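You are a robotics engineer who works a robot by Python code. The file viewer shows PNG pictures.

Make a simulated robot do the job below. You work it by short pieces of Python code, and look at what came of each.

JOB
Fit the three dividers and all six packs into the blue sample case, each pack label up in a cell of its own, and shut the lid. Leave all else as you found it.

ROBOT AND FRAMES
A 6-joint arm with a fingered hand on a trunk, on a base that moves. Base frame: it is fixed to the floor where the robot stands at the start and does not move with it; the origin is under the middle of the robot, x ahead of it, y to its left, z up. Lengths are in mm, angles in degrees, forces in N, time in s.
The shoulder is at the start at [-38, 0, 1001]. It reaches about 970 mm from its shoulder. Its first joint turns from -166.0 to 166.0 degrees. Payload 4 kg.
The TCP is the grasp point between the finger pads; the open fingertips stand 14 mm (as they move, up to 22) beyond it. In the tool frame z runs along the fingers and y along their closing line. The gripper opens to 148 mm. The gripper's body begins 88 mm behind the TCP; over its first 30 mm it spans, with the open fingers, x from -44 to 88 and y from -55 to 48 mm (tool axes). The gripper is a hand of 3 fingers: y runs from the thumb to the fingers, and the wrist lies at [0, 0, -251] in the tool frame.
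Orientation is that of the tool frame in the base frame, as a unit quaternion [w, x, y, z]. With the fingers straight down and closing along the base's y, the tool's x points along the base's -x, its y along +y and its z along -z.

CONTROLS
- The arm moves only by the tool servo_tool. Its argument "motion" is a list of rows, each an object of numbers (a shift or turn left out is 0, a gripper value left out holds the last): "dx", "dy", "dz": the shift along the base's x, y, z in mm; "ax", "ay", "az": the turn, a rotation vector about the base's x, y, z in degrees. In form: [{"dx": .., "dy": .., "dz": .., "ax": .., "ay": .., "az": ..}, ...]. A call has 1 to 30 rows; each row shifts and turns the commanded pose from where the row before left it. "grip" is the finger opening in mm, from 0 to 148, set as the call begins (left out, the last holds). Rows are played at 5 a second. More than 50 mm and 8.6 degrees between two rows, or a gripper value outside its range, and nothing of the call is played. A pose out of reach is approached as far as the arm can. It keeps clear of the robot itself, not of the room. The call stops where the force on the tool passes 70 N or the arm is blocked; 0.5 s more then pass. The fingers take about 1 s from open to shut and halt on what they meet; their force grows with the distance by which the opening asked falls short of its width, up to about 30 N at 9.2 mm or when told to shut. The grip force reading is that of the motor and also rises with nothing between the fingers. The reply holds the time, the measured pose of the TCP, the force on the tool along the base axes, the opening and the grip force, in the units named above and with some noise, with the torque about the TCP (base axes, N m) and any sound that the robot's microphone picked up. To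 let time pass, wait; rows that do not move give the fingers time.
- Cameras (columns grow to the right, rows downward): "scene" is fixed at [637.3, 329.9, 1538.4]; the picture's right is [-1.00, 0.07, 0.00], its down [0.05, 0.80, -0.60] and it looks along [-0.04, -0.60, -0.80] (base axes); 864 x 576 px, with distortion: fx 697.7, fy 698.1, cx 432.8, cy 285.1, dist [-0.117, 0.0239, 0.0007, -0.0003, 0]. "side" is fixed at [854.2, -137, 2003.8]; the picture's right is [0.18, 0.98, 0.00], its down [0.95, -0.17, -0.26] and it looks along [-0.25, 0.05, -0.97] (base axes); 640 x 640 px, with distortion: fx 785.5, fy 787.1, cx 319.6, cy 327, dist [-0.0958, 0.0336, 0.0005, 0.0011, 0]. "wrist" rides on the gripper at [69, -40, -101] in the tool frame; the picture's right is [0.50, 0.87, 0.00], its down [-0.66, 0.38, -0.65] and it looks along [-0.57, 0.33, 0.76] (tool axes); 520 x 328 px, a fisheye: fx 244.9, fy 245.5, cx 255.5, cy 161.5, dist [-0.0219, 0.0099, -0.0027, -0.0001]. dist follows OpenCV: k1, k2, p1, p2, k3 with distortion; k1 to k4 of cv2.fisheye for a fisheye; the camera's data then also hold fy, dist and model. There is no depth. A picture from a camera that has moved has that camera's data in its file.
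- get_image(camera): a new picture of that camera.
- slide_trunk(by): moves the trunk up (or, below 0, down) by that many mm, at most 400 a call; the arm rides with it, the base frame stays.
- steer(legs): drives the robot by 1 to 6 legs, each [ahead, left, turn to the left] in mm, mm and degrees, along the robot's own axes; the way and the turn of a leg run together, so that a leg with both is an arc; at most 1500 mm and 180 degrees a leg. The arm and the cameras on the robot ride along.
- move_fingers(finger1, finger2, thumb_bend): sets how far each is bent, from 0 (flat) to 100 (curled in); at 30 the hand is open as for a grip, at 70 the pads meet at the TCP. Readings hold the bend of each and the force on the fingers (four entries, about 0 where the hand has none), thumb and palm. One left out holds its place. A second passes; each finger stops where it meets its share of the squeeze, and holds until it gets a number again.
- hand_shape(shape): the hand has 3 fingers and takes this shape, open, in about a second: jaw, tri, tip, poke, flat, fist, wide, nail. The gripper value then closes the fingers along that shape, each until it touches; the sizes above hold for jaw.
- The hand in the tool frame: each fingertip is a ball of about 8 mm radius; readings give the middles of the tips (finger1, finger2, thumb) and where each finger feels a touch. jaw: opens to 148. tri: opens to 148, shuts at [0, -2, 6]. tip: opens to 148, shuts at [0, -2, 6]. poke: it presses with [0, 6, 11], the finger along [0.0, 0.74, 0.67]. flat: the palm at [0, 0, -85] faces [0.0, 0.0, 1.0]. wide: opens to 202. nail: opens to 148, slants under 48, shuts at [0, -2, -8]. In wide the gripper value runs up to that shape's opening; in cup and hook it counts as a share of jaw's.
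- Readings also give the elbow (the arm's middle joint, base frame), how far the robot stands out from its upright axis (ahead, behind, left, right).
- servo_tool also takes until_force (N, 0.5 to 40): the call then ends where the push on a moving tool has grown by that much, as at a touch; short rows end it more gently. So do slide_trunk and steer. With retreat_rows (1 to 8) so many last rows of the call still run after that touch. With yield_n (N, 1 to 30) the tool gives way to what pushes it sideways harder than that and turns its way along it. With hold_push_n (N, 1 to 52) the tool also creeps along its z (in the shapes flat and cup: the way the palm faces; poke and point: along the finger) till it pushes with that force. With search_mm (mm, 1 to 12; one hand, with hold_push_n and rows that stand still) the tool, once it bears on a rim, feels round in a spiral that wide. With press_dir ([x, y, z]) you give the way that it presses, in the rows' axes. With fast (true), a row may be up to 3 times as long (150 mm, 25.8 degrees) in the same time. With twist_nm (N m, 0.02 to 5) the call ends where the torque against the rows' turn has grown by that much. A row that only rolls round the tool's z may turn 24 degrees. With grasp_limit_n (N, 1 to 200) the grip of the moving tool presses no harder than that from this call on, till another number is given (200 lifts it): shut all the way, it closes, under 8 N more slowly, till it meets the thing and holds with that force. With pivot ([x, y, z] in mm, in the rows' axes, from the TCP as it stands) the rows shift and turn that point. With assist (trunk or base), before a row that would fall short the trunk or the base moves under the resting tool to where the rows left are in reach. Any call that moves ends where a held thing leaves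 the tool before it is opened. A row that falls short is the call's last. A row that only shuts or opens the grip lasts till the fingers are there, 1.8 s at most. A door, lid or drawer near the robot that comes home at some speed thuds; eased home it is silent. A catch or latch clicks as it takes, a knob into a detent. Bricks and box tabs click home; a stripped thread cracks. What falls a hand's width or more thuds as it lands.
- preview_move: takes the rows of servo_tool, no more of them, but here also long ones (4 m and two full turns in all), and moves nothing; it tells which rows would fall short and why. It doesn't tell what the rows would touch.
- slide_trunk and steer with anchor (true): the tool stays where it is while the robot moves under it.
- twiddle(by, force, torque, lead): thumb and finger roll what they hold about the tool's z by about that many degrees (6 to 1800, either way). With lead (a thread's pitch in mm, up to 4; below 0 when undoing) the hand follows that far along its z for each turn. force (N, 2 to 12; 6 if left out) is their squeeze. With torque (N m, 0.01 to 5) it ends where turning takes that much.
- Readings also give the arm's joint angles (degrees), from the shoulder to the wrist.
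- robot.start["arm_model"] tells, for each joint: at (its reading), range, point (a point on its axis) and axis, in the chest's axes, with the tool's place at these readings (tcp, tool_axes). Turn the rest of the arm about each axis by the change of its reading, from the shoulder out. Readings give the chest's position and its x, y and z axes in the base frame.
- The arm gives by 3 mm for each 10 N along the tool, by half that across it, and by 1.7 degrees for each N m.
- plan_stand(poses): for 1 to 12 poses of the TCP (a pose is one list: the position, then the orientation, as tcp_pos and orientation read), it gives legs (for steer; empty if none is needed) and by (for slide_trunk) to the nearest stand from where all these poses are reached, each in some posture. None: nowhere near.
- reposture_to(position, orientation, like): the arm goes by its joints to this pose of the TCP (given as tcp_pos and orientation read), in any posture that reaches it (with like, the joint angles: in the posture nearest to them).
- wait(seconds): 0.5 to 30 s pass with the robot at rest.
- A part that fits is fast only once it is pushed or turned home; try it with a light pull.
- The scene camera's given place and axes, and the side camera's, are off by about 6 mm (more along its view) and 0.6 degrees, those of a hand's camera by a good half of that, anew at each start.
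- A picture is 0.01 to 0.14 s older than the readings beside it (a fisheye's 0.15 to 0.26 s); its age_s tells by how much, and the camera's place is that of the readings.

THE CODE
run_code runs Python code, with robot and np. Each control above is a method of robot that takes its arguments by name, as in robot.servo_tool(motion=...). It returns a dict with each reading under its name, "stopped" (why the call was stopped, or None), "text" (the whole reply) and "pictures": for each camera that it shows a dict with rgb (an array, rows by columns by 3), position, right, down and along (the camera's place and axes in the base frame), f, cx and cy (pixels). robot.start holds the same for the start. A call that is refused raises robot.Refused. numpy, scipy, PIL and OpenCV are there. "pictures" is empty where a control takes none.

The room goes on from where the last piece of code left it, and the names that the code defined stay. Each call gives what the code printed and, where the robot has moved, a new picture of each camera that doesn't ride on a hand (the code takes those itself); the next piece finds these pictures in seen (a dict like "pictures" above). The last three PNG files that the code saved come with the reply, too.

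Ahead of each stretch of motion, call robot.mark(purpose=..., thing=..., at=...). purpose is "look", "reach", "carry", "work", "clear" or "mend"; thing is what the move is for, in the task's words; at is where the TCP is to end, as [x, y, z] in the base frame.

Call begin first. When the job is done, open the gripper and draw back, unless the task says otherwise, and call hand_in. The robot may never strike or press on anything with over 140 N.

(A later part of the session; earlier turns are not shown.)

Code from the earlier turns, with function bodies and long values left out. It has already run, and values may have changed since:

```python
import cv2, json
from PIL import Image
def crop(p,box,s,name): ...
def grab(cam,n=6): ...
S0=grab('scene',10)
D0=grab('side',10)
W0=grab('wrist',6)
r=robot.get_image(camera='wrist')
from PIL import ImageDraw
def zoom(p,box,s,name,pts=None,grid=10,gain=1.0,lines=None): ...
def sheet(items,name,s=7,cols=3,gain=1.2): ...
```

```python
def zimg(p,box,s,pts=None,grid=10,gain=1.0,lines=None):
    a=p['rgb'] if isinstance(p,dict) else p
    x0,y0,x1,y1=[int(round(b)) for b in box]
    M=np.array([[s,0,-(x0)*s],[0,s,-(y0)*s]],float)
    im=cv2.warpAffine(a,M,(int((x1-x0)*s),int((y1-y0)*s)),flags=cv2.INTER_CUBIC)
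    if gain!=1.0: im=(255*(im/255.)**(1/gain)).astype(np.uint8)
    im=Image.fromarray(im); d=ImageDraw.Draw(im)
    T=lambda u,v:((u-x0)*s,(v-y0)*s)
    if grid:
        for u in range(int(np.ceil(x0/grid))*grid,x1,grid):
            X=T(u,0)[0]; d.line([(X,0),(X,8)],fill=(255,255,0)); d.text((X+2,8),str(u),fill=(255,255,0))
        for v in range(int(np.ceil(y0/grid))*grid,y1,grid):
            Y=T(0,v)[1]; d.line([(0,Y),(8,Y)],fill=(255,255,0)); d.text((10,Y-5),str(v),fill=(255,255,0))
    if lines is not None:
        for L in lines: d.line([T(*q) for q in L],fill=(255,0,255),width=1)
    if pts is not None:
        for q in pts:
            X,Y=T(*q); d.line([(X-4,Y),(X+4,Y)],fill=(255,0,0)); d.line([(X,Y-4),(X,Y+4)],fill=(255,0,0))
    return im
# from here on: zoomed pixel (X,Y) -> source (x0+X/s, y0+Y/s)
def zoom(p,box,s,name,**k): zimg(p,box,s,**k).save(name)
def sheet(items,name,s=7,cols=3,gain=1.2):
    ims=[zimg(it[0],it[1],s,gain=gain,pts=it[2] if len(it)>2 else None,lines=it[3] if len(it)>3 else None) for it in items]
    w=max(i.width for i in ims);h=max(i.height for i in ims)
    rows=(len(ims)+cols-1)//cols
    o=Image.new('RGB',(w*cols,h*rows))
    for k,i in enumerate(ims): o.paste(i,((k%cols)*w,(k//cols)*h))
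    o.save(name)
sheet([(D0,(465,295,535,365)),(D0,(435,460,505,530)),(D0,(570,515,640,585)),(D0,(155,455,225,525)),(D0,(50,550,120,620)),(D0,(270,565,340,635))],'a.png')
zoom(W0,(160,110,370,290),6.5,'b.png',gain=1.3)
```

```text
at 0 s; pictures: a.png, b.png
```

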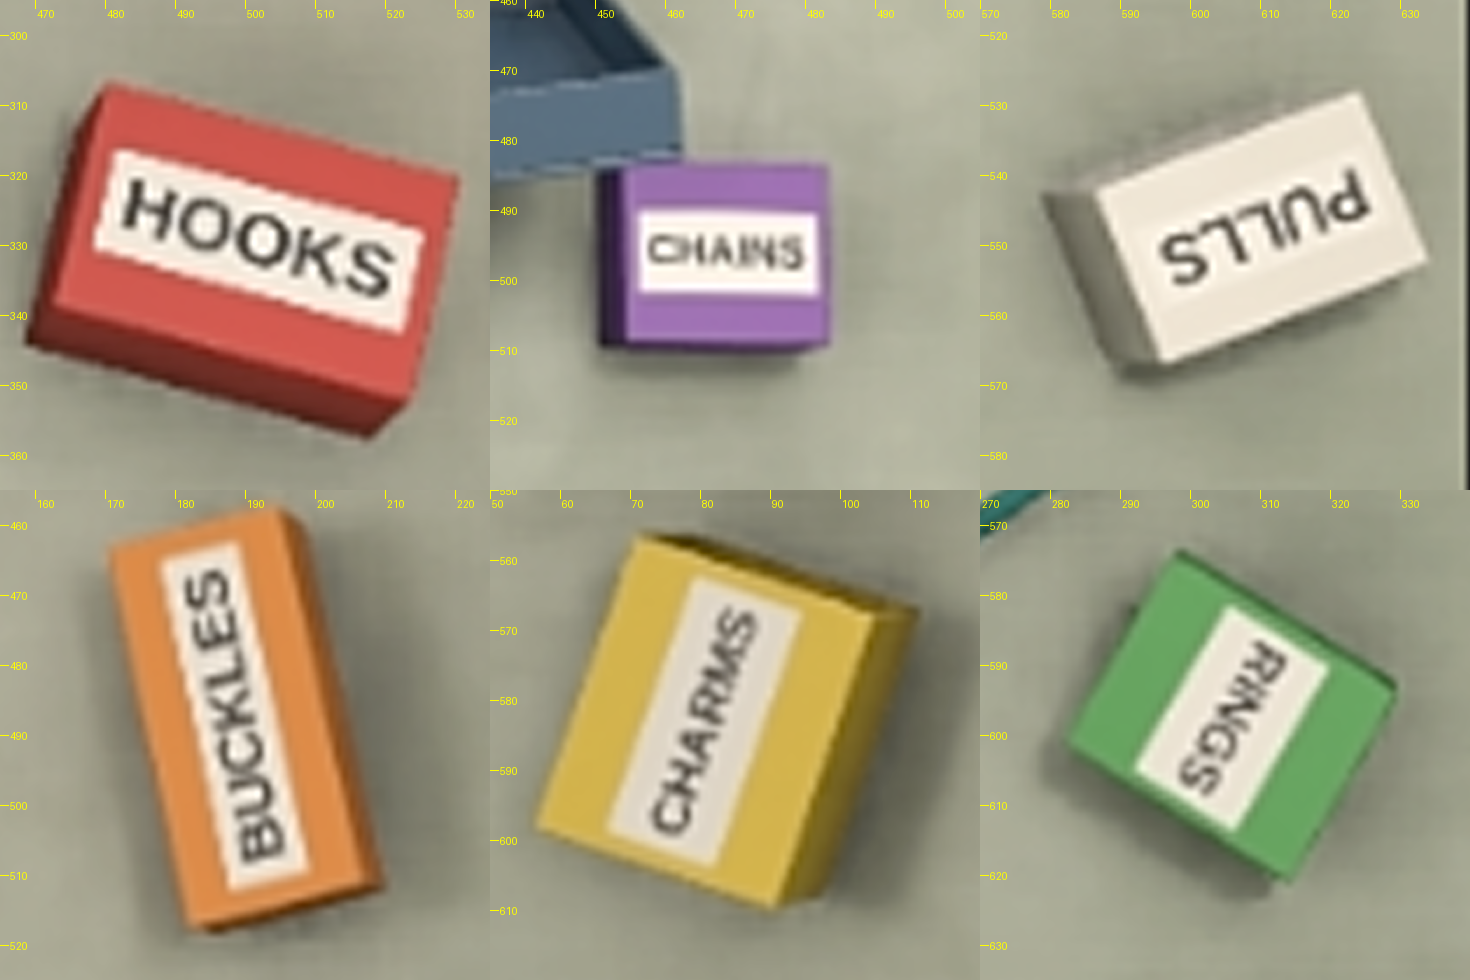

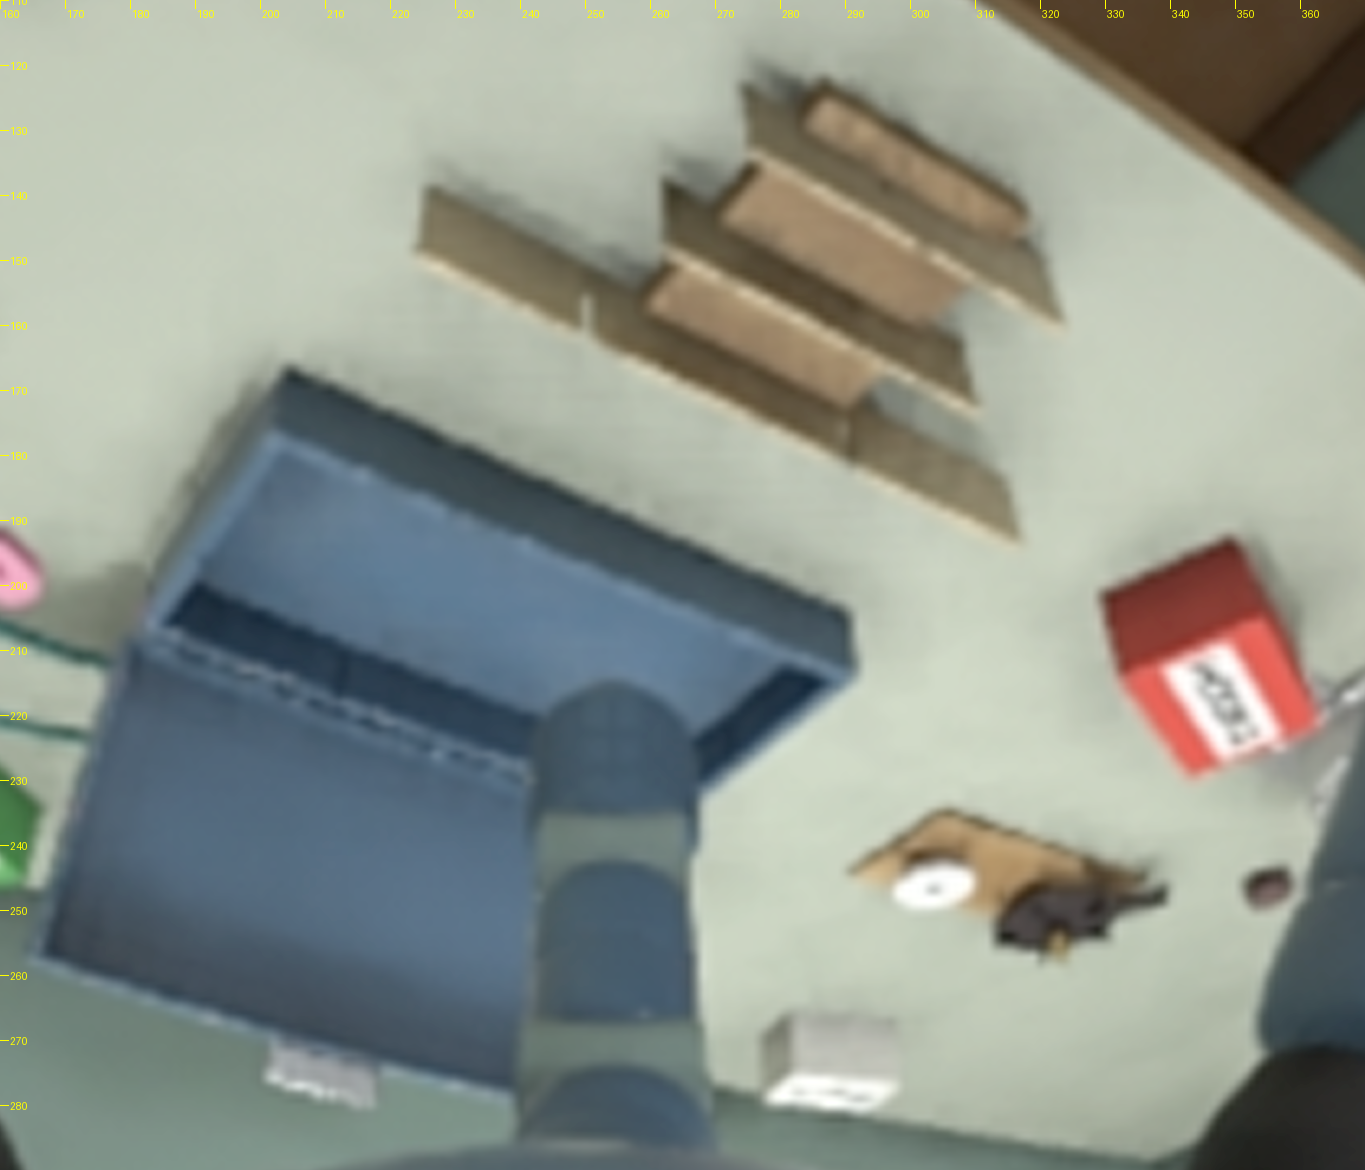

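```python
from scipy.spatial.transform import Rotation as Rot
from scipy.optimize import least_squares
def camR(p): 
    R=np.stack([p['right'],p['down'],p['along']],1); U,_,Vt=np.linalg.svd(R); return U@Vt
def adj(p,d):
    q=dict(p); R=camR(p)@Rot.from_rotvec(np.radians(d[3:6])).as_matrix()
    q['position']=p['position']+camR(p)@d[:3]; q['right'],q['down'],q['along']=R.T; return q
def proj(p,X):
    X=np.atleast_2d(np.array(X,float)); R=np.stack([p['right'],p['down'],p['along']],1); c=(X-p['position'])@R
    if p['model']=='fisheye':
        r=np.hypot(c[:,0],c[:,1]); th=np.arctan2(r,c[:,2]); k=p['dist']
        td=th*(1+k[0]*th**2+k[1]*th**4+k[2]*th**6+k[3]*th**8); s=td/np.maximum(r,1e-9)
        return np.stack([p['f']*c[:,0]*s+p['cx'],p['fy']*c[:,1]*s+p['cy']],1)
    x=c[:,0]/c[:,2];y=c[:,1]/c[:,2];k1,k2,p1,p2,k3=p['dist'];r2=x*x+y*y
    g=1+k1*r2+k2*r2**2+k3*r2**3
    xd=x*g+2*p1*x*y+p2*(r2+2*x*x); yd=y*g+p1*(r2+2*y*y)+2*p2*x*y
    return np.stack([p['f']*xd+p['cx'],p['fy']*yd+p['cy']],1)
def ray(p,uv):
    K=np.array([[p['f'],0,p['cx']],[0,p['fy'],p['cy']],[0,0,1.]]); a=np.array(uv,float).reshape(1,1,2)
    if p['model']=='fisheye': n=cv2.fisheye.undistortPoints(a,K,np.array(p['dist']))[0,0]
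    else: n=cv2.undistortPoints(a,K,np.array(p['dist']))[0,0]
    d=n[0]*p['right']+n[1]*p['down']+p['along']; return d/np.linalg.norm(d)
def onz(p,uv,z):
    d=ray(p,uv); return p['position']+d*(z-p['position'][2])/d[2]
def tri(obs):
    A=np.zeros((3,3));b=np.zeros(3)
    for p,uv in obs:
        d=ray(p,uv);M=np.eye(3)-np.outer(d,d);A+=M;b+=M@p['position']
    return np.linalg.solve(A,b)
old=lambda x0,y0,s:(lambda X,Y:(x0+(X-(s-1)/2)/s,y0+(Y-(s-1)/2)/s))
new=lambda x0,y0,s,ox=0,oy=0:(lambda X,Y:(x0+(X-ox)/s,y0+(Y-oy)/s))
sa=old(290,320,9);sb=old(285,420,9);dc=old(290,370,7.5);sr=old(455,325,7);dr=old(285,280,9);sl=old(210,270,5.5);w=new(160,110,6.5)
O={
'c_nm':dict(S=sa(1068,117),D=dc(47,180),W=w(272,430)),
'c_hm':dict(S=sa(246,127),D=dc(106,722),W=w(142,622)),
'c_np':dict(S=sb(1098,755),D=dc(1073,61),W=w(858,675)),
'c_hp':dict(S=sb(138,758),D=dc(1153,598)),
's_em':dict(S=sa(593,148),D=dc(102,482)),
's_ep':dict(S=sb(550,722),D=dc(1096,366)),
's_n1':dict(S=sa(1027,584),D=dc(398,158)),
's_n2':dict(S=sb(1064,321),D=dc(819,108)),
's_h1':dict(S=sa(233,592),D=dc(470,657)),
's_h2':dict(S=sb(216,328),D=dc(895,608)),
'cb_np':dict(S=sb(1105,832),W=w(850,608)),
'lid_rm':dict(S=sl(311,54),D=dc(116,893),W=w(34,962)),
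'lid_rp':dict(S=sl(157,1072),D=dc(1290,750)),
'lid_tm':dict(S=sl(233,76),D=dc(124,986)),
'lid_tp':dict(S=sl(61,1089),D=dc(1298,845)),
'L_m':dict(S=sr(142,47),D=dr(68,553),W=w(415,253)),
'L_p':dict(S=sr(205,1210),D=dr(1247,420),W=w(1023,543)),
'L_n1':dict(S=sr(153,305),D=dr(360,519),W=w(587,332)),
'L_n2':dict(S=sr(182,790),D=dr(860,464),W=w(848,460)),
'A_m':dict(S=sr(367,298),D=dr(336,325),W=w(666,247)),
'A_p':dict(S=sr(418,889),D=dr(932,260),W=w(981,413)),
'B_m':dict(S=sr(579,297),D=dr(314,134),W=w(747,153)),
'B_p':dict(S=sr(646,882),D=dr(902,70),W=w(1067,328)),
'Lb_p':dict(S=sr(194,1277),D=dr(1227,474),W=w(1006,480)),
'Ab_p':dict(S=sr(400,963),D=dr(917,313),W=w(962,342)),
'Bb_p':dict(S=sr(621,958),D=dr(888,127),W=w(1043,258)),
'R_fm':dict(S=sr(83,462),D=dr(466,607),W=w(645,303)),
'R_fp':dict(S=sr(99,850),D=dr(861,565)),
'R_nm':dict(S=sr(647,451),D=dr(397,101),W=w(822,95)),
'R_np':dict(S=sr(689,839),D=dr(792,57),W=w(1028,222)),
}
so=old(285,195,8);sy=lambda X,Y:old(215,115,8)(X-560,Y);sg=lambda X,Y:old(135,292,8)(X,Y-560);sp=lambda X,Y:old(195,495,8)(X-560,Y-560)
dR=new(465,295,7);dP=new(435,460,7,490,0);dW=new(570,515,7,980,0);dO=new(155,455,7,0,490);dY=new(50,550,7,490,490);dG=new(270,565,7,980,490)
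O.update({
'o1':dict(S=so(17,167),D=dO(190,930)),'o2':dict(S=so(496,111),D=dO(107,550)),'o3':dict(S=so(513,271),D=dO(278,505)),'o4':dict(S=so(30,334),D=dO(362,880)),
'o4b':dict(S=so(61,474),D=dO(386,888)),
'y1':dict(S=sy(772,86),D=dY(535,826)),'y2':dict(S=sy(1046,164),D=dY(638,535)),'y3':dict(S=sy(900,345),D=dY(875,615)),'y4':dict(S=sy(621,264),D=dY(776,911)),
'y3b':dict(S=sy(935,489),D=dY(920,607)),
'g1':dict(S=sg(297,596),D=dG(1066,741)),'g2':dict(S=sg(476,733),D=dG(1176,550)),'g3':dict(S=sg(217,964),D=dG(1397,690)),'g4':dict(S=sg(37,825),D=dG(1291,885)),
'p1':dict(S=sp(716,615),D=dP(626,343)),'p2':dict(S=sp(988,655),D=dP(623,162)),'p3':dict(S=sp(901,990),D=dP(828,164)),'p4':dict(S=sp(617,942),D=dP(831,345)),
'r1':dict(D=dR(106,80),W=w(1259,614)),'r4':dict(D=dR(53,303),W=w(1120,675)),'r3':dict(D=dR(411,399),W=w(1191,778)),'r4b':dict(D=dR(25,343),W=w(1101,598)),
'r1b':dict(D=dR(76,130),W=w(1232,538)),
})
C0={'S':S0,'D':D0,'W':W0}
for k,o in O.items():
    X=tri([(C0[c],uv) for c,uv in o.items()])
    print(k,X.round(1),{c:(proj(C0[c],X)[0]-uv).round(1).tolist() for c,uv in o.items()})
```

```text
c_nm [ 636.3 -134.4  821.3] {'S': [0.1, 3.1], 'D': [0.2, -1.8], 'W': [-2.5, 0.7]}
c_hm [ 747.  -140.9  818.6] {'S': [1.2, 3.6], 'D': [0.7, -1.1], 'W': [-2.7, 0.7]}
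c_np [648.1  77.  817.9] {'S': [0.0, 2.7], 'D': [0.0, -2.2], 'W': [-2.0, 0.4]}
c_hp [761.2  68.5 819.2] {'S': [-0.5, 0.2], 'D': [-0.2, -0.3]}
s_em [ 701.2 -134.9  825.7] {'S': [-0.6, 0.2], 'D': [-0.2, -0.5]}
s_ep [713.   67.  819.3] {'S': [-0.8, 0.4], 'D': [-0.3, -0.5]}
s_n1 [646.2 -64.6 824.9] {'S': [-1.3, 0.5], 'D': [-0.4, -0.9]}
s_n2 [651.   21.8 822.7] {'S': [-1.3, 0.5], 'D': [-0.5, -0.9]}
s_h1 [748.1 -69.2 826.4] {'S': [-1.0, 0.4], 'D': [-0.4, -0.7]}
s_h2 [753.5  16.4 822.7] {'S': [-0.9, 0.4], 'D': [-0.4, -0.6]}
cb_np [645.5  76.6 791.5] {'S': [2.4, 1.9], 'W': [-1.3, 0.6]}
lid_rm [ 788.2 -143.3  929.8] {'S': [1.4, 3.2], 'D': [1.3, -0.5], 'W': [-2.5, 0.6]}
lid_rp [801.2  68.  929.6] {'S': [-0.4, 0.2], 'D': [-0.2, -0.3]}
lid_tm [ 805.7 -146.3  926.7] {'S': [0.7, -0.3], 'D': [0.4, 0.5]}
lid_tp [818.5  67.3 923.4] {'S': [0.3, -0.2], 'D': [0.2, 0.2]}
L_m [ 555.2 -126.7  827.1] {'S': [0.4, 3.2], 'D': [-0.2, -1.8], 'W': [-2.8, 1.0]}
L_p [566.2  78.3 823.2] {'S': [0.5, 3.1], 'D': [-0.4, -2.3], 'W': [-2.4, 0.7]}
L_n1 [557.8 -76.5 825.3] {'S': [0.9, 3.3], 'D': [-0.4, -1.7], 'W': [-2.7, 1.1]}
L_n2 [562.7  10.3 824.1] {'S': [0.4, 3.0], 'D': [-0.5, -2.0], 'W': [-2.3, 0.8]}
A_m [522.7 -74.3 827.3] {'S': [0.4, 3.2], 'D': [-0.3, -2.3], 'W': [-3.0, 1.1]}
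A_p [528.4  30.1 825.8] {'S': [-0.0, 2.9], 'D': [-0.3, -2.7], 'W': [-2.6, 0.7]}
B_m [488.  -72.1 828.4] {'S': [-0.3, 2.7], 'D': [-0.4, -2.4], 'W': [-2.6, 0.9]}
B_p [492.9  31.6 825.4] {'S': [-0.3, 3.0], 'D': [-0.5, -3.0], 'W': [-2.7, 0.9]}
Lb_p [567.4  78.5 795. ] {'S': [-0.6, 2.7], 'D': [-0.1, -3.0], 'W': [-2.3, 0.5]}
Ab_p [528.9  29.9 795.8] {'S': [-0.5, 2.9], 'D': [-0.3, -2.9], 'W': [-2.5, 0.7]}
Bb_p [493.3  31.5 795.1] {'S': [-0.7, 2.9], 'D': [-0.5, -3.2], 'W': [-2.5, 0.8]}
R_fm [567.6 -59.2 796.1] {'S': [3.0, 6.2], 'D': [-0.4, -2.9], 'W': [-5.4, 2.1]}
R_fp [577.4   8.7 806.2] {'S': [-1.8, 0.7], 'D': [-0.5, -1.3]}
R_nm [476.7 -55.2 804.5] {'S': [-0.8, 2.6], 'D': [-0.5, -2.7], 'W': [-2.2, 0.8]}
R_np [480.9  15.3 803.8] {'S': [-0.8, 2.7], 'D': [-0.8, -2.6], 'W': [-1.9, 0.8]}
o1 [ 793.5 -329.2  838.3] {'S': [0.1, -0.1], 'D': [0.1, 0.1]}
o2 [ 712.1 -335.8  838.5] {'S': [-0.4, 0.1], 'D': [-0.1, -0.3]}
o3 [ 709.  -298.7  838.5] {'S': [-0.4, 0.1], 'D': [-0.2, -0.4]}
o4 [ 789.4 -292.6  836.4] {'S': [0.1, -0.1], 'D': [0.1, 0.1]}
o4b [ 790.  -292.6  799.8] {'S': [0.1, -0.1], 'D': [0.1, 0.1]}
y1 [ 875.9 -523.7  840.1] {'S': [0.7, -0.3], 'D': [0.4, 0.7]}
y2 [ 821.2 -496.2  839.7] {'S': [0.3, -0.2], 'D': [0.2, 0.3]}
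y3 [ 845.1 -449.6  838. ] {'S': [0.3, -0.2], 'D': [0.2, 0.3]}
y4 [ 900.2 -476.9  837.8] {'S': [0.5, -0.2], 'D': [0.3, 0.5]}
y3b [ 845.1 -449.5  801.5] {'S': [0.5, -0.3], 'D': [0.3, 0.5]}
g1 [ 933.4 -205.   834. ] {'S': [0.5, -0.2], 'D': [0.3, 0.4]}
g2 [ 900.3 -176.4  834.2] {'S': [0.6, -0.3], 'D': [0.3, 0.5]}
g3 [ 935.4 -136.9  832.7] {'S': [0.5, -0.3], 'D': [0.3, 0.4]}
g4 [ 969.2 -165.   831.5] {'S': [0.3, -0.2], 'D': [0.2, 0.3]}
p1 [850.6  64.6 828. ] {'S': [-0.3, 0.1], 'D': [-0.1, -0.2]}
p2 [813.8  72.  828.6] {'S': [-0.3, 0.1], 'D': [-0.1, -0.2]}
p3 [822.1 115.  827. ] {'S': [-0.4, 0.2], 'D': [-0.2, -0.2]}
p4 [859.1 107.3 827.3] {'S': [-0.1, 0.0], 'D': [-0.1, -0.1]}
r1 [552.2 175.8 823. ] {'D': [1.1, -1.6], 'W': [-1.3, -0.1]}
r4 [599.8 153.3 822.5] {'D': [1.6, -2.0], 'W': [-1.7, -0.2]}
r3 [635.5 226.8 822.8] {'D': [1.5, -2.0], 'W': [-1.5, -0.2]}
r4b [600.3 153.6 787.8] {'D': [1.8, -2.1], 'W': [-1.8, -0.2]}
r1b [553.4 175.9 787.9] {'D': [1.3, -1.8], 'W': [-1.5, -0.1]}
at 0 s; pictures: none, as the robot has not moved
```

```python
def tcpR(q): return Rot.from_quat([q[1],q[2],q[3],q[0]]).as_matrix()
st=robot.start
R0=tcpR(st['orientation']); tips0=np.array(st['tcp_pos'])+np.array(st['fingertips'])@R0.T
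print(tips0)
zoom(S0,(550,0,770,240),5,'a.png',pts=proj(S0,tips0),gain=1.3)
zoom(D0,(160,110,310,260),7,'b.png',pts=proj(D0,tips0),gain=1.3)
zoom(W0,(60,40,460,328),3.3,'c.png',pts=proj(W0,tips0),gain=1.3,grid=20)
def quat(yaw,tilt=0,tdir=0):
    R=Rot.from_euler('z',yaw,degrees=True)*Rot.from_quat([0,1,0,0])
    if tilt: R=Rot.from_rotvec(np.radians(tilt)*np.array([np.sin(np.radians(tdir)),-np.cos(np.radians(tdir)),0]))*R
    x,y,z,w_=R.as_quat(); return [w_,x,y,z]
for nm,ps in {'div':[[560,-25,820]+quat(87),[707,-35,820]+quat(-93),[707,-35,860]+quat(-93)],
 'green':[[935,-171,825]+quat(0),[935,-171,900]+quat(0)],
 'yellow':[[860,-487,825]+quat(0),[860,-487,900]+quat(0)],
 'white':[[900,290,825]+quat(0),[900,290,900]+quat(0)],
 'all':[[560,-25,820]+quat(87),[490,-25,820]+quat(87),[935,-171,825]+quat(0),[860,-487,825]+quat(0),[900,290,825]+quat(0)]}.items():
    print(nm,robot.plan_stand(poses=ps))
```

```text
[[ 316.53028454 -118.84226972 1026.95773028]
 [ 458.83011534 -118.75766988 1027.24233012]
 [ 387.37640165 -242.5008236  1027.6991764 ]]
div {'stopped': None, 'text': 'legs: [[225.0, 75.0, 0.0]]\nby: 0.0', 'legs': [[225.0, 75.0, 0.0]], 'by': 0.0, 'pictures': {}}
green {'stopped': None, 'text': 'legs: [[450.0, -75.0, 0.0]]\nby: -100.0', 'legs': [[450.0, -75.0, 0.0]], 'by': -100.0, 'pictures': {}}
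yellow {'stopped': None, 'text': 'legs: [[375.0, -675.0, 0.0]]\nby: -100.0', 'legs': [[375.0, -675.0, 0.0]], 'by': -100.0, 'pictures': {}}
white {'stopped': None, 'text': 'legs: [[375.0, 225.0, 0.0]]\nby: 0.0', 'legs': [[375.0, 225.0, 0.0]], 'by': 0.0, 'pictures': {}}
all {'stopped': None, 'text': 'legs: None\nby: None', 'legs': None, 'by': None, 'pictures': {}}
at 0 s; pictures: scene, side, a.png, b.png, c.png
```

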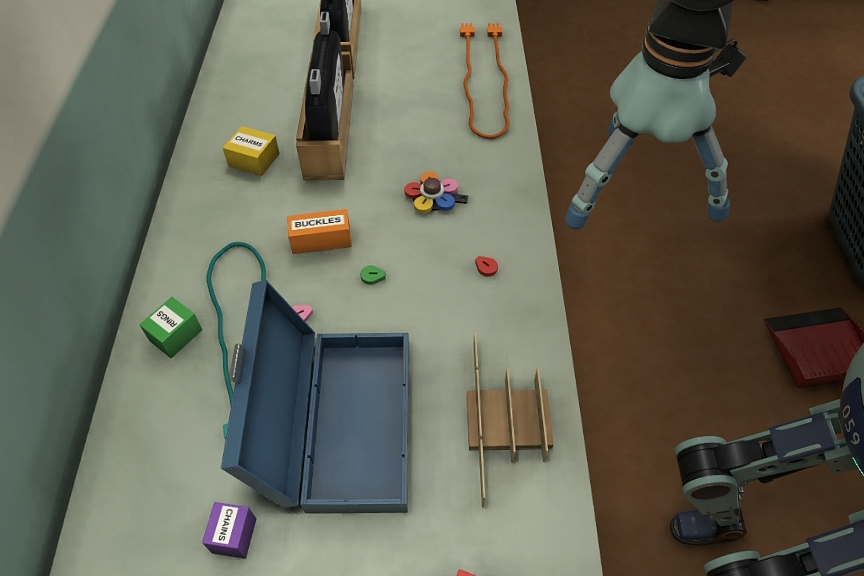

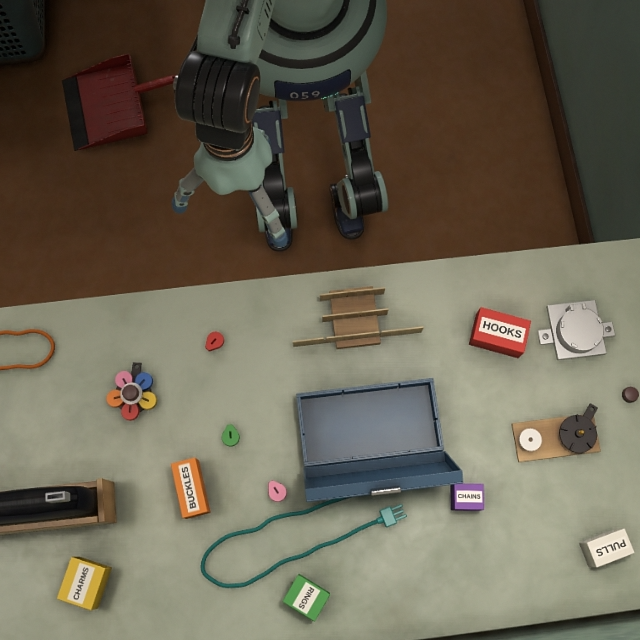

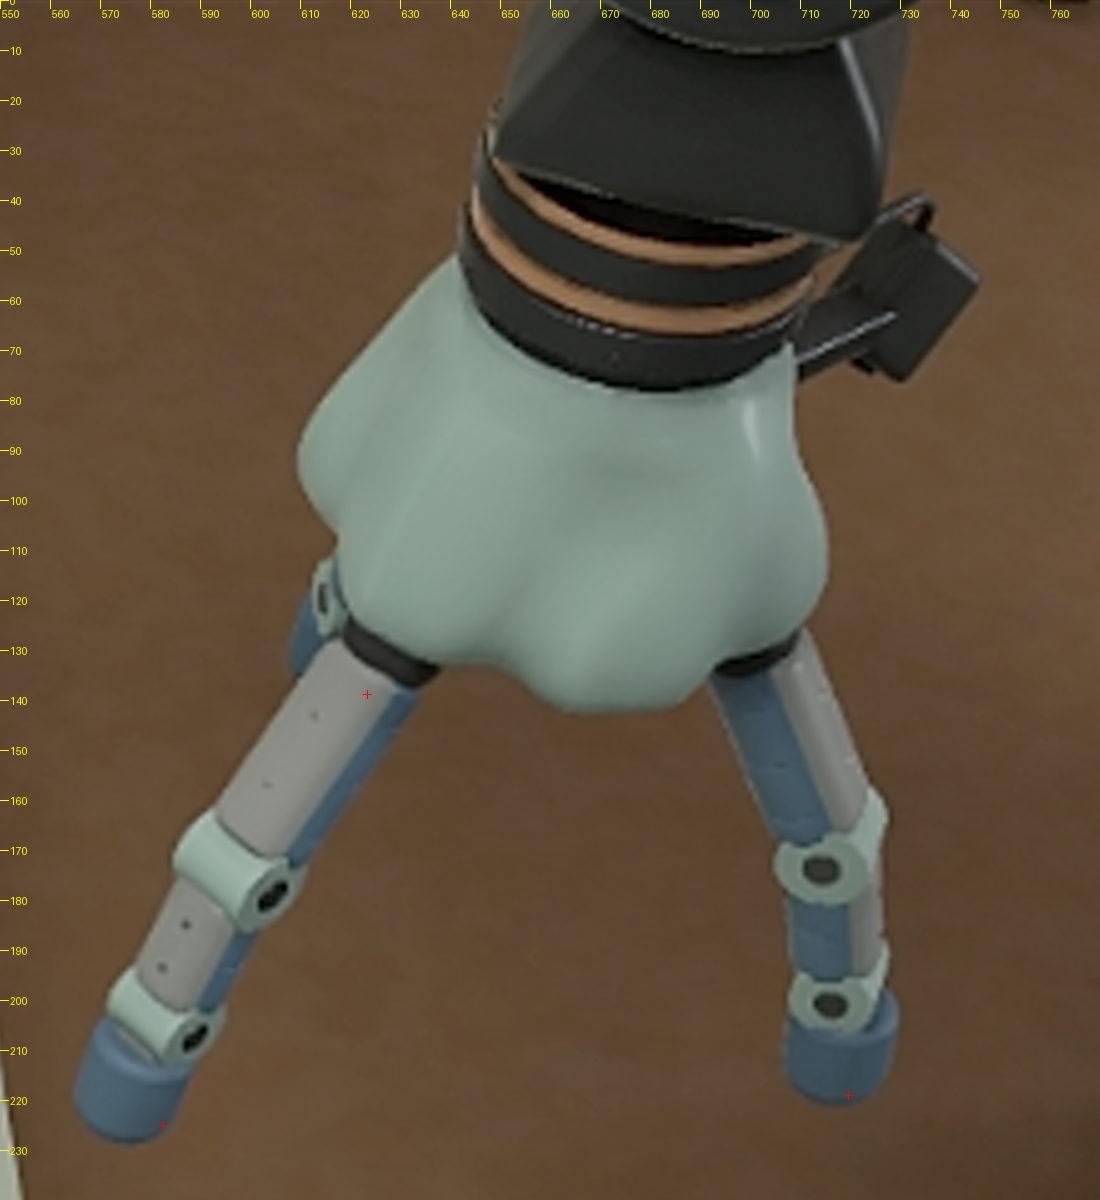

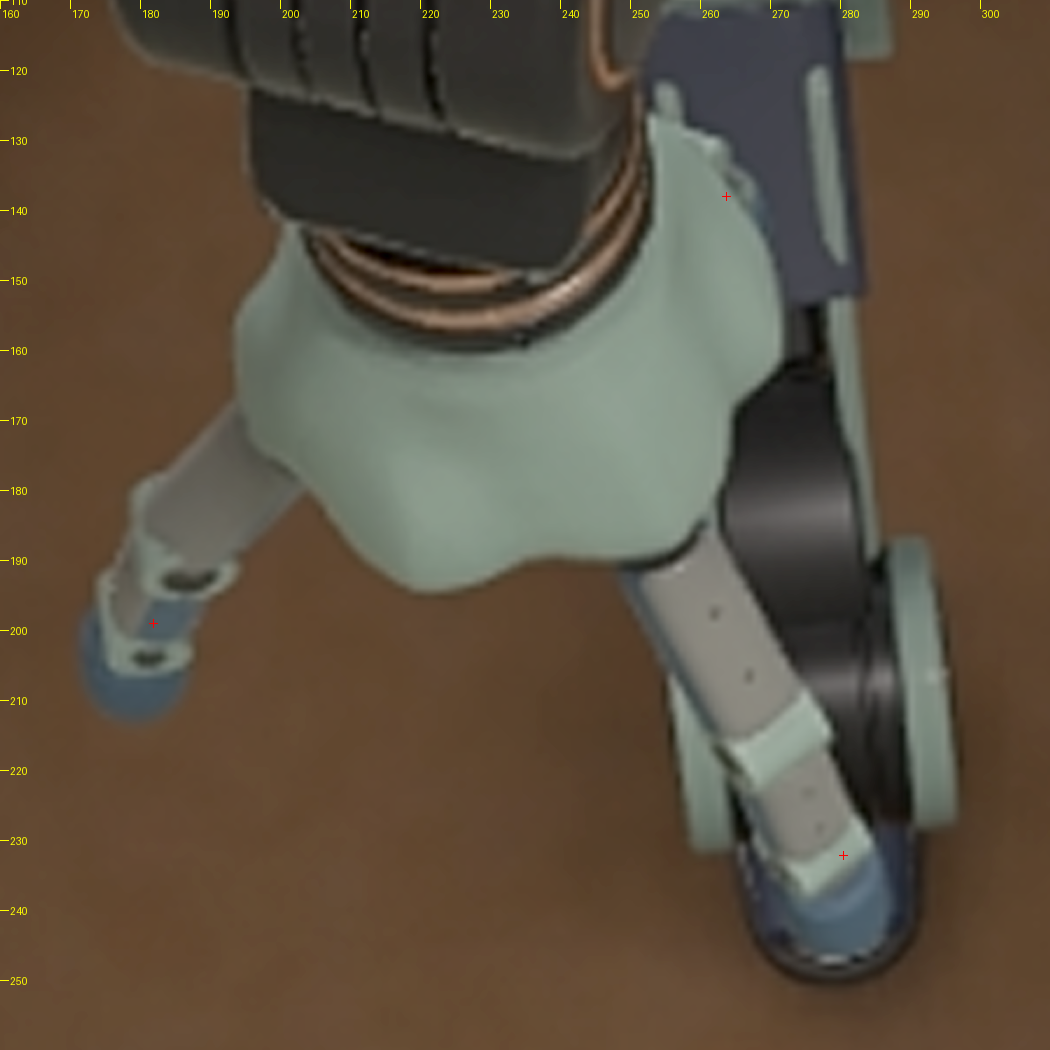

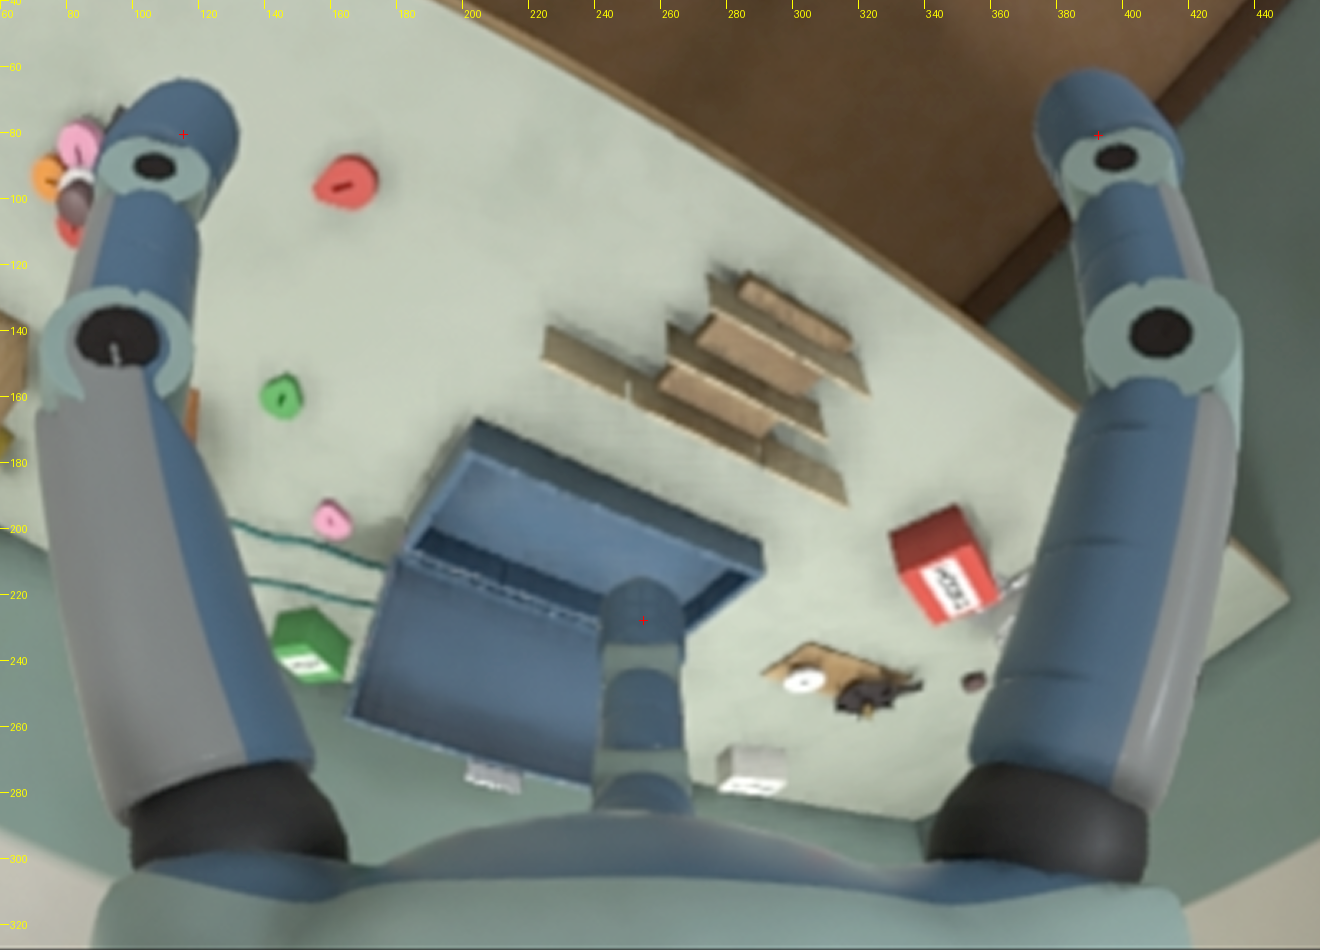

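```python
O['R_fm'].pop('W',None)
names=list(O); X0=np.array([tri([(C0[c],uv) for c,uv in O[k].items()]) for k in names])
tipobs=[('S',1,(575.6,219)),('S',0,(717,211.6)),('D',1,(279.3,239.3)),('D',2,(179.3,206.4)),('W',2,(116.4,80)),('W',0,(390.3,77.6)),('W',1,(254.5,227.9))]
groups=[['c_nm','c_hm','c_np','c_hp','s_em','s_ep','s_n1','s_n2','s_h1','s_h2'],['L_m','L_p','L_n1','L_n2','A_m','A_p','B_m','B_p'],['Lb_p','Ab_p','Bb_p'],['R_fm','R_fp','R_nm','R_np'],
 ['o1','o2','o3','o4','y1','y2','y3','y4','g1','g2','g3','g4','p1','p2','p3','p4','r1','r3','r4'],['cb_np','o4b','y3b','r4b','r1b']]
def res(v):
    cs={c:adj(C0[c],v[6*i:6*i+6]) for i,c in enumerate('SDW')}
    X=v[18:18+3*len(names)].reshape(-1,3); gz=v[18+3*len(names):]
    r=[]
    for k,x in zip(names,X):
        for c,uv in O[k].items(): r+=list((proj(cs[c],x)[0]-uv)/0.35)
    for c,i,uv in tipobs: r+=list((proj(cs[c],tips0[i])[0]-uv)/1.3)
    for g,z in zip(groups,gz): r+=[(X[names.index(k),2]-z)/0.5 for k in g]
    r+=list(v[0:6]/[4,4,8,.4,.4,.4])+list(v[6:12]/[4,4,8,.4,.4,.4])+list(v[12:18]/[2.5,2.5,4,.25,.25,.25])
    return np.array(r)
v0=np.r_[np.zeros(18),X0.ravel(),[820,825,795,805,830,793]]
sol=least_squares(res,v0,loss='soft_l1'); v=sol.x
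print(v[:18].reshape(3,6).round(2), v[-6:].round(1), np.sqrt(np.mean(sol.fun**2)))
XB=dict(zip(names,v[18:-6].reshape(-1,3)))
for k in names: print(k,XB[k].round(1))
dS,dD,dWr=v[:6],v[6:12],v[12:18]
cs={c:adj(C0[c],v[6*i:6*i+6]) for i,c in enumerate('SDW')}
for c,i,uv in tipobs: print(c,i,(proj(cs[c],tips0[i])[0]-uv).round(1))
```

```text
[[ 7.89e+00  1.59e+00  1.19e+01 -2.10e-01 -1.00e-02  4.10e-01]
 [ 7.10e-01 -1.08e+00  8.83e+00  4.40e-01  5.00e-02 -1.50e-01]
 [ 3.90e-01  7.60e-01 -1.76e+00 -2.90e-01  6.00e-02  4.20e-01]] [826.6 831.8 802.6 809.8 835.3 799.3] 0.6102958147643627
c_nm [ 629.1 -130.7  826.6]
c_hm [ 738.  -137.4  826.1]
c_np [641.5  77.9 826.4]
c_hp [751.   71.  826.5]
s_em [ 691.6 -130.3  826.6]
s_ep [703.7  69.7 826.5]
s_n1 [637.4 -60.7 826.6]
s_n2 [642.5  24.9 826.7]
s_h1 [737.9 -66.1 826.8]
s_h2 [743.4  19.2 826.8]
cb_np [641.4  77.6 799. ]
lid_rm [ 778.4 -140.7  933.4]
lid_rp [790.2  70.  933.8]
lid_tm [ 795.  -142.1  926. ]
lid_tp [807.5  69.3 927.6]
L_m [ 549.5 -123.   831.8]
L_p [561.6  79.4 831.6]
L_n1 [552.6 -73.1 831.4]
L_n2 [557.7  12.6 831.4]
A_m [517.9 -71.  832. ]
A_p [524.   32.1 831.9]
B_m [483.5 -68.7 832.1]
B_p [489.   33.7 831.7]
Lb_p [562.2  79.6 802.7]
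Ab_p [524.3  31.9 802.7]
Bb_p [489.2  33.7 802.3]
R_fm [565.4 -56.6 809.8]
R_fp [569.8  12.2 809.8]
R_nm [472.5 -51.7 809.7]
R_np [476.9  17.9 809.9]
o1 [ 782.7 -324.   835.5]
o2 [ 702.  -330.6  835.3]
o3 [ 698.9 -293.8  835.5]
o4 [ 778.6 -287.1  835.3]
o4b [ 779.1 -286.9  799.3]
y1 [ 864.2 -517.9  835.4]
y2 [ 810.  -490.5  835.3]
y3 [ 833.6 -443.4  835.2]
y4 [ 888.2 -470.5  835.2]
y3b [ 833.5 -443.1  799.3]
g1 [ 920.7 -200.   835.4]
g2 [ 888.2 -171.7  835.4]
g3 [ 922.6 -132.4  835.4]
g4 [ 955.6 -160.   835.1]
p1 [838.6  66.8 835.3]
p2 [802.6  74.1 835.4]
p3 [810.7 116.4 835.3]
p4 [847.  108.7 835.3]
r1 [546.8 172.6 835.3]
r4 [593.9 149.9 835.1]
r3 [629.1 222.4 835.3]
r4b [594.2 150.5 799.5]
r1b [547.9 172.9 799.6]
S 1 [ 1.4 -0.2]
S 0 [-0.6  0.2]
D 1 [-0.1 -1.1]
D 2 [ 0.6 -1.9]
W 2 [-0.3  0.2]
W 0 [-0.5  0.9]
W 1 [ 0.2 -2.5]
at 0 s; pictures: none, as the robot has not moved
```

```python
Sc,Dc,Wc=cs['S'],cs['D'],cs['W']
for uv in [(0,305),(300,274),(640,236)]: print('edge',onz(Dc,uv,799.5).round(0))
for uv in [(520,40),(560,320),(600,560)]: print('edgeS',onz(Sc,uv,799.5).round(0))
print('059',tri([(Sc,(851,412)),(Dc,(304,96))]).round(0))
print('knee',tri([(Sc,(678,465)),(Dc,(280,232))]).round(0))
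print('floor in',[onz(Sc,sa(307,250),z).round(1) for z in (801,803,805)],onz(Sc,sa(287,166),826.6).round(1))
print('floor in',[onz(Sc,sa(1016,242),z).round(1) for z in (801,803,805)],onz(Sc,sa(1018,151),826.6).round(1))
print('inner top',onz(Sc,sb(196,710),826.6).round(1),onz(Sc,sb(1043,708),826.6).round(1))
for k,uv in dict(w1=dW(1095,190),w2=dW(1361,91),w3=dW(1429,260),w4=dW(1168,364),r2=dR(461,177)).items():
    XB[k]=onz(Dc,uv,835.3); print(k,XB[k].round(1))
PK={}
for c in 'oygprw':
    Q=np.array([XB[c+str(i)][:2] for i in (1,2,3,4)])
    a=((Q[1]-Q[0])+(Q[2]-Q[3]))/2; b=((Q[2]-Q[1])+(Q[3]-Q[0]))/2
    if np.linalg.norm(a)<np.linalg.norm(b): a,b=b,a
    ya=np.degrees(np.arctan2(a[1],a[0]))%180; yb=(np.degrees(np.arctan2(b[1],b[0]))+90)%180
    PK[c]=dict(c=Q.mean(0),L=np.linalg.norm(a),W=np.linalg.norm(b),yaw=ya)
    print(c,Q.mean(0).round(1),np.linalg.norm(a).round(1),np.linalg.norm(b).round(1),round(ya,1),round(yb,1))
AM=robot.start['arm_model']
def fk_chest(q):
    T=np.eye(4)
    for i in range(7):
        ax=np.array(AM['axis'][i]); 
        if not ax.any(): continue
        R=Rot.from_rotvec(ax/np.linalg.norm(ax)*np.radians(q[i]-AM['at'][i])).as_matrix(); p=np.array(AM['point'][i])
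        M=np.eye(4);M[:3,:3]=R;M[:3,3]=p-R@p; T=T@M
    E=np.eye(4);E[:3,:3]=np.array(AM['tool_axes']).T;E[:3,3]=AM['tcp']
    return T@E
def chestT(r):
    T=np.eye(4);T[:3,:3]=np.array(r['chest axes']).T;T[:3,3]=r['chest position'];return T
print((chestT(st)@fk_chest(st['joint angles'])).round(2))
zoom(D0,(150,0,450,280),4,'a.png',gain=1.4,grid=20)
```

```text
edge [ 399. -579.  800.]
edge [433. -92. 800.]
edge [465. 475. 800.]
edgeS [ 396. -759.  800.]
edgeS [ 437. -152.  800.]
edgeS [447. 145. 800.]
059 [ 65. -23. 730.]
knee [ 180. -104.  388.]
floor in [array([ 733.1, -133.3,  801. ]), array([ 732.8, -132. ,  803. ]), array([ 732.5, -130.8,  805. ])] [ 732.3 -130.5  826.6]
floor in [array([ 636.7, -127.5,  801. ]), array([ 636.7, -126.3,  803. ]), array([ 636.6, -125. ,  805. ])] [ 635.5 -125.7  826.6]
inner top [744.6  65.9 826.6] [647.3  72.1 826.6]
w1 [920.5 245.9 835.3]
w2 [911.8 306.4 835.3]
w3 [947.6 311.6 835.3]
w4 [957.3 252.3 835.3]
r2 [582.1 245.7 835.3]
o [ 740.5 -308.9] 80.5 37.0 4.8 5.6
y [ 849.  -480.6] 60.9 52.9 153.4 153.3
g [ 921.8 -166. ] 52.7 43.0 48.9 49.5
p [824.8  91.5] 42.9 36.9 78.9 78.3
r [588.  197.6] 80.9 52.4 64.2 63.9
w [934.3 279. ] 60.6 36.8 98.7 99.0
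[[-1.00000e+00  0.00000e+00  0.00000e+00  3.86810e+02]
 [ 0.00000e+00  1.00000e+00 -0.00000e+00 -1.60650e+02]
 [-0.00000e+00 -0.00000e+00 -1.00000e+00  1.03376e+03]
 [ 0.00000e+00  0.00000e+00  0.00000e+00  1.00000e+00]]
at 0 s; pictures: a.png
```

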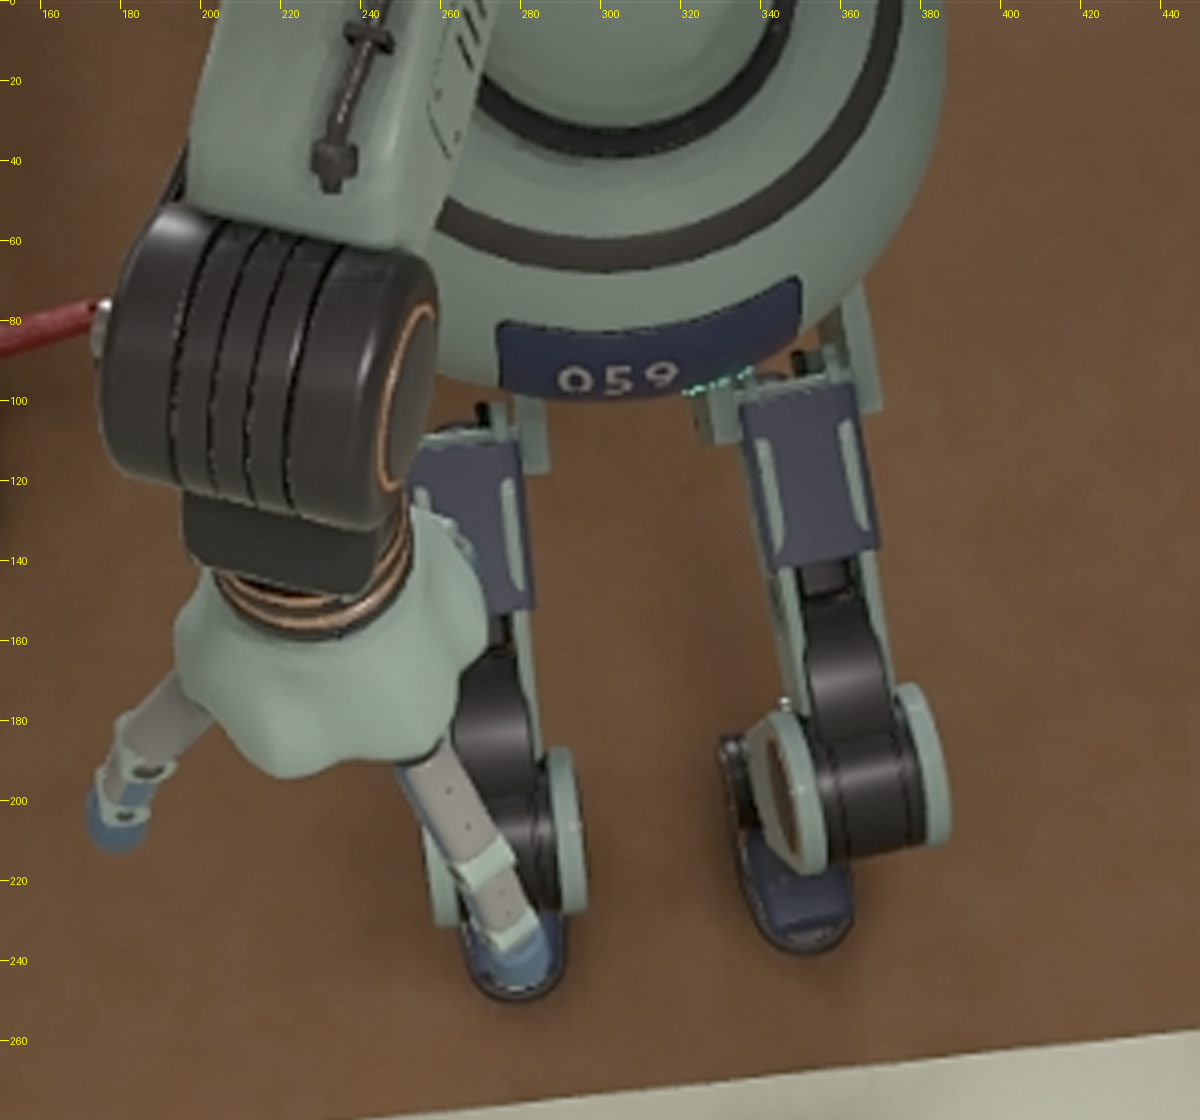

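```python
for nm,uv in dict(handle=(178,80),pan1=(130,55),pan2=(147,132),pan3=(75,150),toe=(278,250),toeL=(350,238)).items(): print(nm,onz(Dc,uv,10).round(0))
for uv in [(200,2),(175,18),(160,14),(190,0),(140,10)]:
    print(uv,[onz(Wc,uv,z).round(0).tolist() for z in (0,300,600,750)])
for uv in [(355,132),(420,62),(470,5)]: print('skirt',onz(Wc,uv,0).round(0))
zoom(W0,(90,0,290,90),6.5,'a.png',gain=1.8,grid=20)
def Tpose(p,yaw):
    T=np.eye(4);T[:3,:3]=tcpR(quat(yaw));T[:3,3]=p;return T
def ik(Tw,Tc,q0):
    Tt=np.linalg.inv(Tc)@Tw; idx=[0,1,3,4,5,6]
    def f(x):
        q=np.array(q0,float);q[idx]=x;T=fk_chest(q)
        return np.r_[T[:3,3]-Tt[:3,3],Rot.from_matrix(T[:3,:3]@Tt[:3,:3].T).as_rotvec()*300]
    s=least_squares(f,np.array(q0,float)[idx]);q=np.array(q0,float);q[idx]=s.x
    return q,np.abs(s.fun).max()
Tc=chestT(st);Tc[:3,3]+=[290,-140,0]
for nm,p,yaw in [('now',[678,-300,1034],0),('L',[555,-22,828],86.6),('Lup',[555,-22,900],86.6),('Lc',[697,-30,828],-93.4),('B',[487,0,828],-93.4),('A',[520,-38,828],86.6),('y',[849,-481,835],-26),('yup',[849,-481,980],-26),('g',[922,-166,835],-40),('gup',[922,-166,990],-40),('r',[588,198,835],-116)]:
    q,e=ik(Tpose(p,yaw),Tc,[0,20,0,90,0,70,-91-yaw]); print(nm,q.round(0),round(e,1))
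```

```text
handle [-494. -313.   10.]
pan1 [-606. -443.   10.]
pan2 [-341. -420.   10.]
pan3 [-322. -630.   10.]
toe [  80. -110.   10.]
toeL [80. 88. 10.]
(200, 2) [[487.0, -379.0, 0.0], [443.0, -331.0, 300.0], [398.0, -284.0, 600.0], [376.0, -260.0, 750.0]]
(175, 18) [[603.0, -454.0, 0.0], [528.0, -387.0, 300.0], [453.0, -319.0, 600.0], [415.0, -286.0, 750.0]]
(160, 14) [[612.0, -531.0, 0.0], [535.0, -444.0, 300.0], [457.0, -356.0, 600.0], [418.0, -312.0, 750.0]]
(190, 0) [[497.0, -425.0, -0.0], [450.0, -366.0, 300.0], [402.0, -306.0, 600.0], [379.0, -276.0, 750.0]]
(140, 10) [[629.0, -637.0, 0.0], [547.0, -522.0, 300.0], [465.0, -406.0, 600.0], [424.0, -348.0, 750.0]]
skirt [683. 695.   0.]
skirt [103. 723.   0.]
skirt [-425.  766.    0.]
now [  24.    2.    0.   97.    5.   72. -115.] 0.0
L [ -23.    2.    0.  137.   -9.   31. -147.] 0.0
Lup [ -24.   -7.    0.  133.   -7.   44. -148.] 0.0
Lc [-15.  16.   0. 112.  -4.  41.  21.] 0.0
B [-33.  -3.   0. 146. -13.  28.  48.] 0.0
A [ -23.   -2.    0.  144.   -9.   28. -146.] 0.0
y [ 31.  51.   0.  46.   6.  73. -96.] 0.0
yup [ 32.  56.   0.  12.   6. 102. -94.] 0.3
g [  2.  45.   0.  54.   0.  69. -52.] 0.0
gup [  2.  43.   0.  33.   0.  93. -52.] 0.0
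r [-47.  21.   0. 108. -12.  44.  81.] 0.0
at 0 s; pictures: a.png
```

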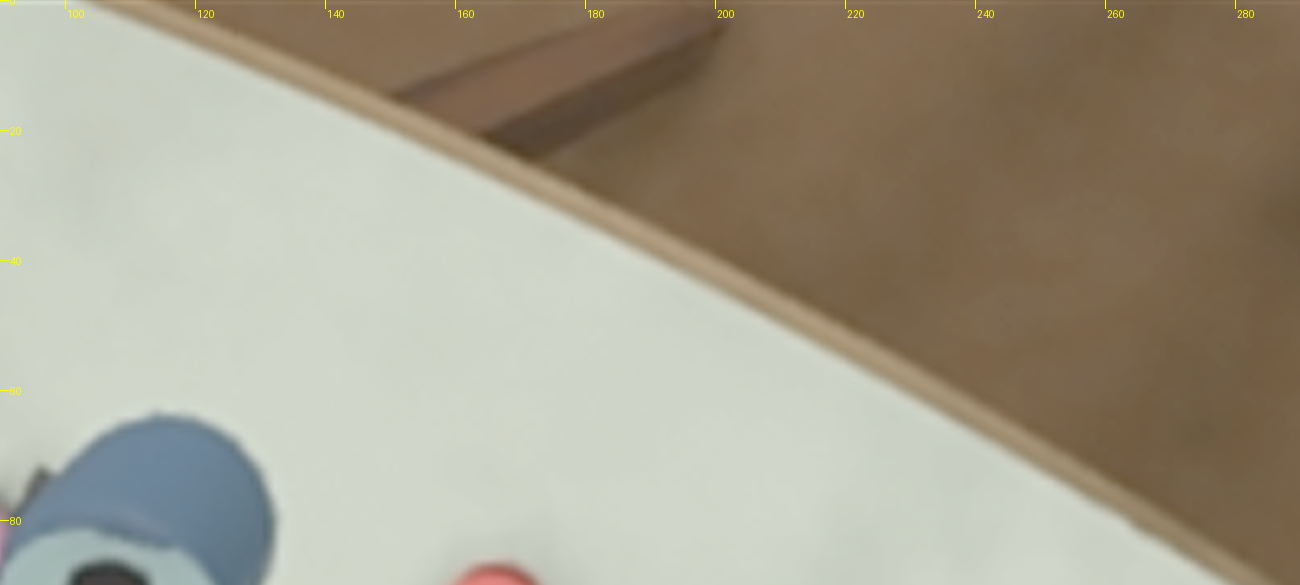

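```python
LOG=[]
def show(r,keys=('stopped','tcp_pos','ft_force','torque','gripper_width','gripper_force','bend','finger forces','fingertips','joint angles')):
    R=tcpR(r['orientation']); E=Rot.from_matrix(R@tcpR(quat(0)).T)
    yaw=np.degrees(np.arctan2(-R[1,0],-R[0,0]))
    print('yaw %.2f'%yaw,'zaxis',np.degrees(R[:2,2]).round(2),{k:r.get(k) for k in keys}, {k:v for k,v in r.items() if 'sound' in k or 'touch' in k or 'mean' in k or 'heard' in k})
robot.mark(purpose='reach',thing='long divider',at=[663,-300,1034])
r=robot.steer(legs=[[275,-140,0]]); cur=r
print(r['text'])
```

```text
time: 2.4
tcp_pos: [663.5, -299.3, 1033.8]
orientation: [0.0, -0.002, 1.0, 0.0]
ft_force: [-0.2, -0.2, 0.4]
torque: [-0.03, -0.04, 0.05]
gripper_width: 148.0
gripper_force: 0.0
shape: jaw
bend: [30.0, 30.0, 30.0]
finger forces: [0.1, 0.0, 0.1, 0.0, 0.0, 0.0]
fingertips: [[71.1, 41.5, 6.5], [-71.2, 41.3, 6.5], [0.5, -82.3, 5.9]]
joint angles: [23.9, 1.4, 0.0, 96.8, 4.8, 71.5, -115.0]
elbow: [356.0, -158.4, 1357.4]
trunk travel left (down, up): [-150.0, 167.0]
robot x, y, heading: [276.7, -143.9, 0.0]
stands out: [470.0, 316.0, 337.0, 260.0]
chest position: [211.4, -140.6, 1006.6]
chest axes: [[0.9805, 0.0032, -0.1963], [-0.0033, 1.0, 0.0001], [0.1963, 0.0006, 0.9805]]
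at 2 s; pictures: scene, side
```

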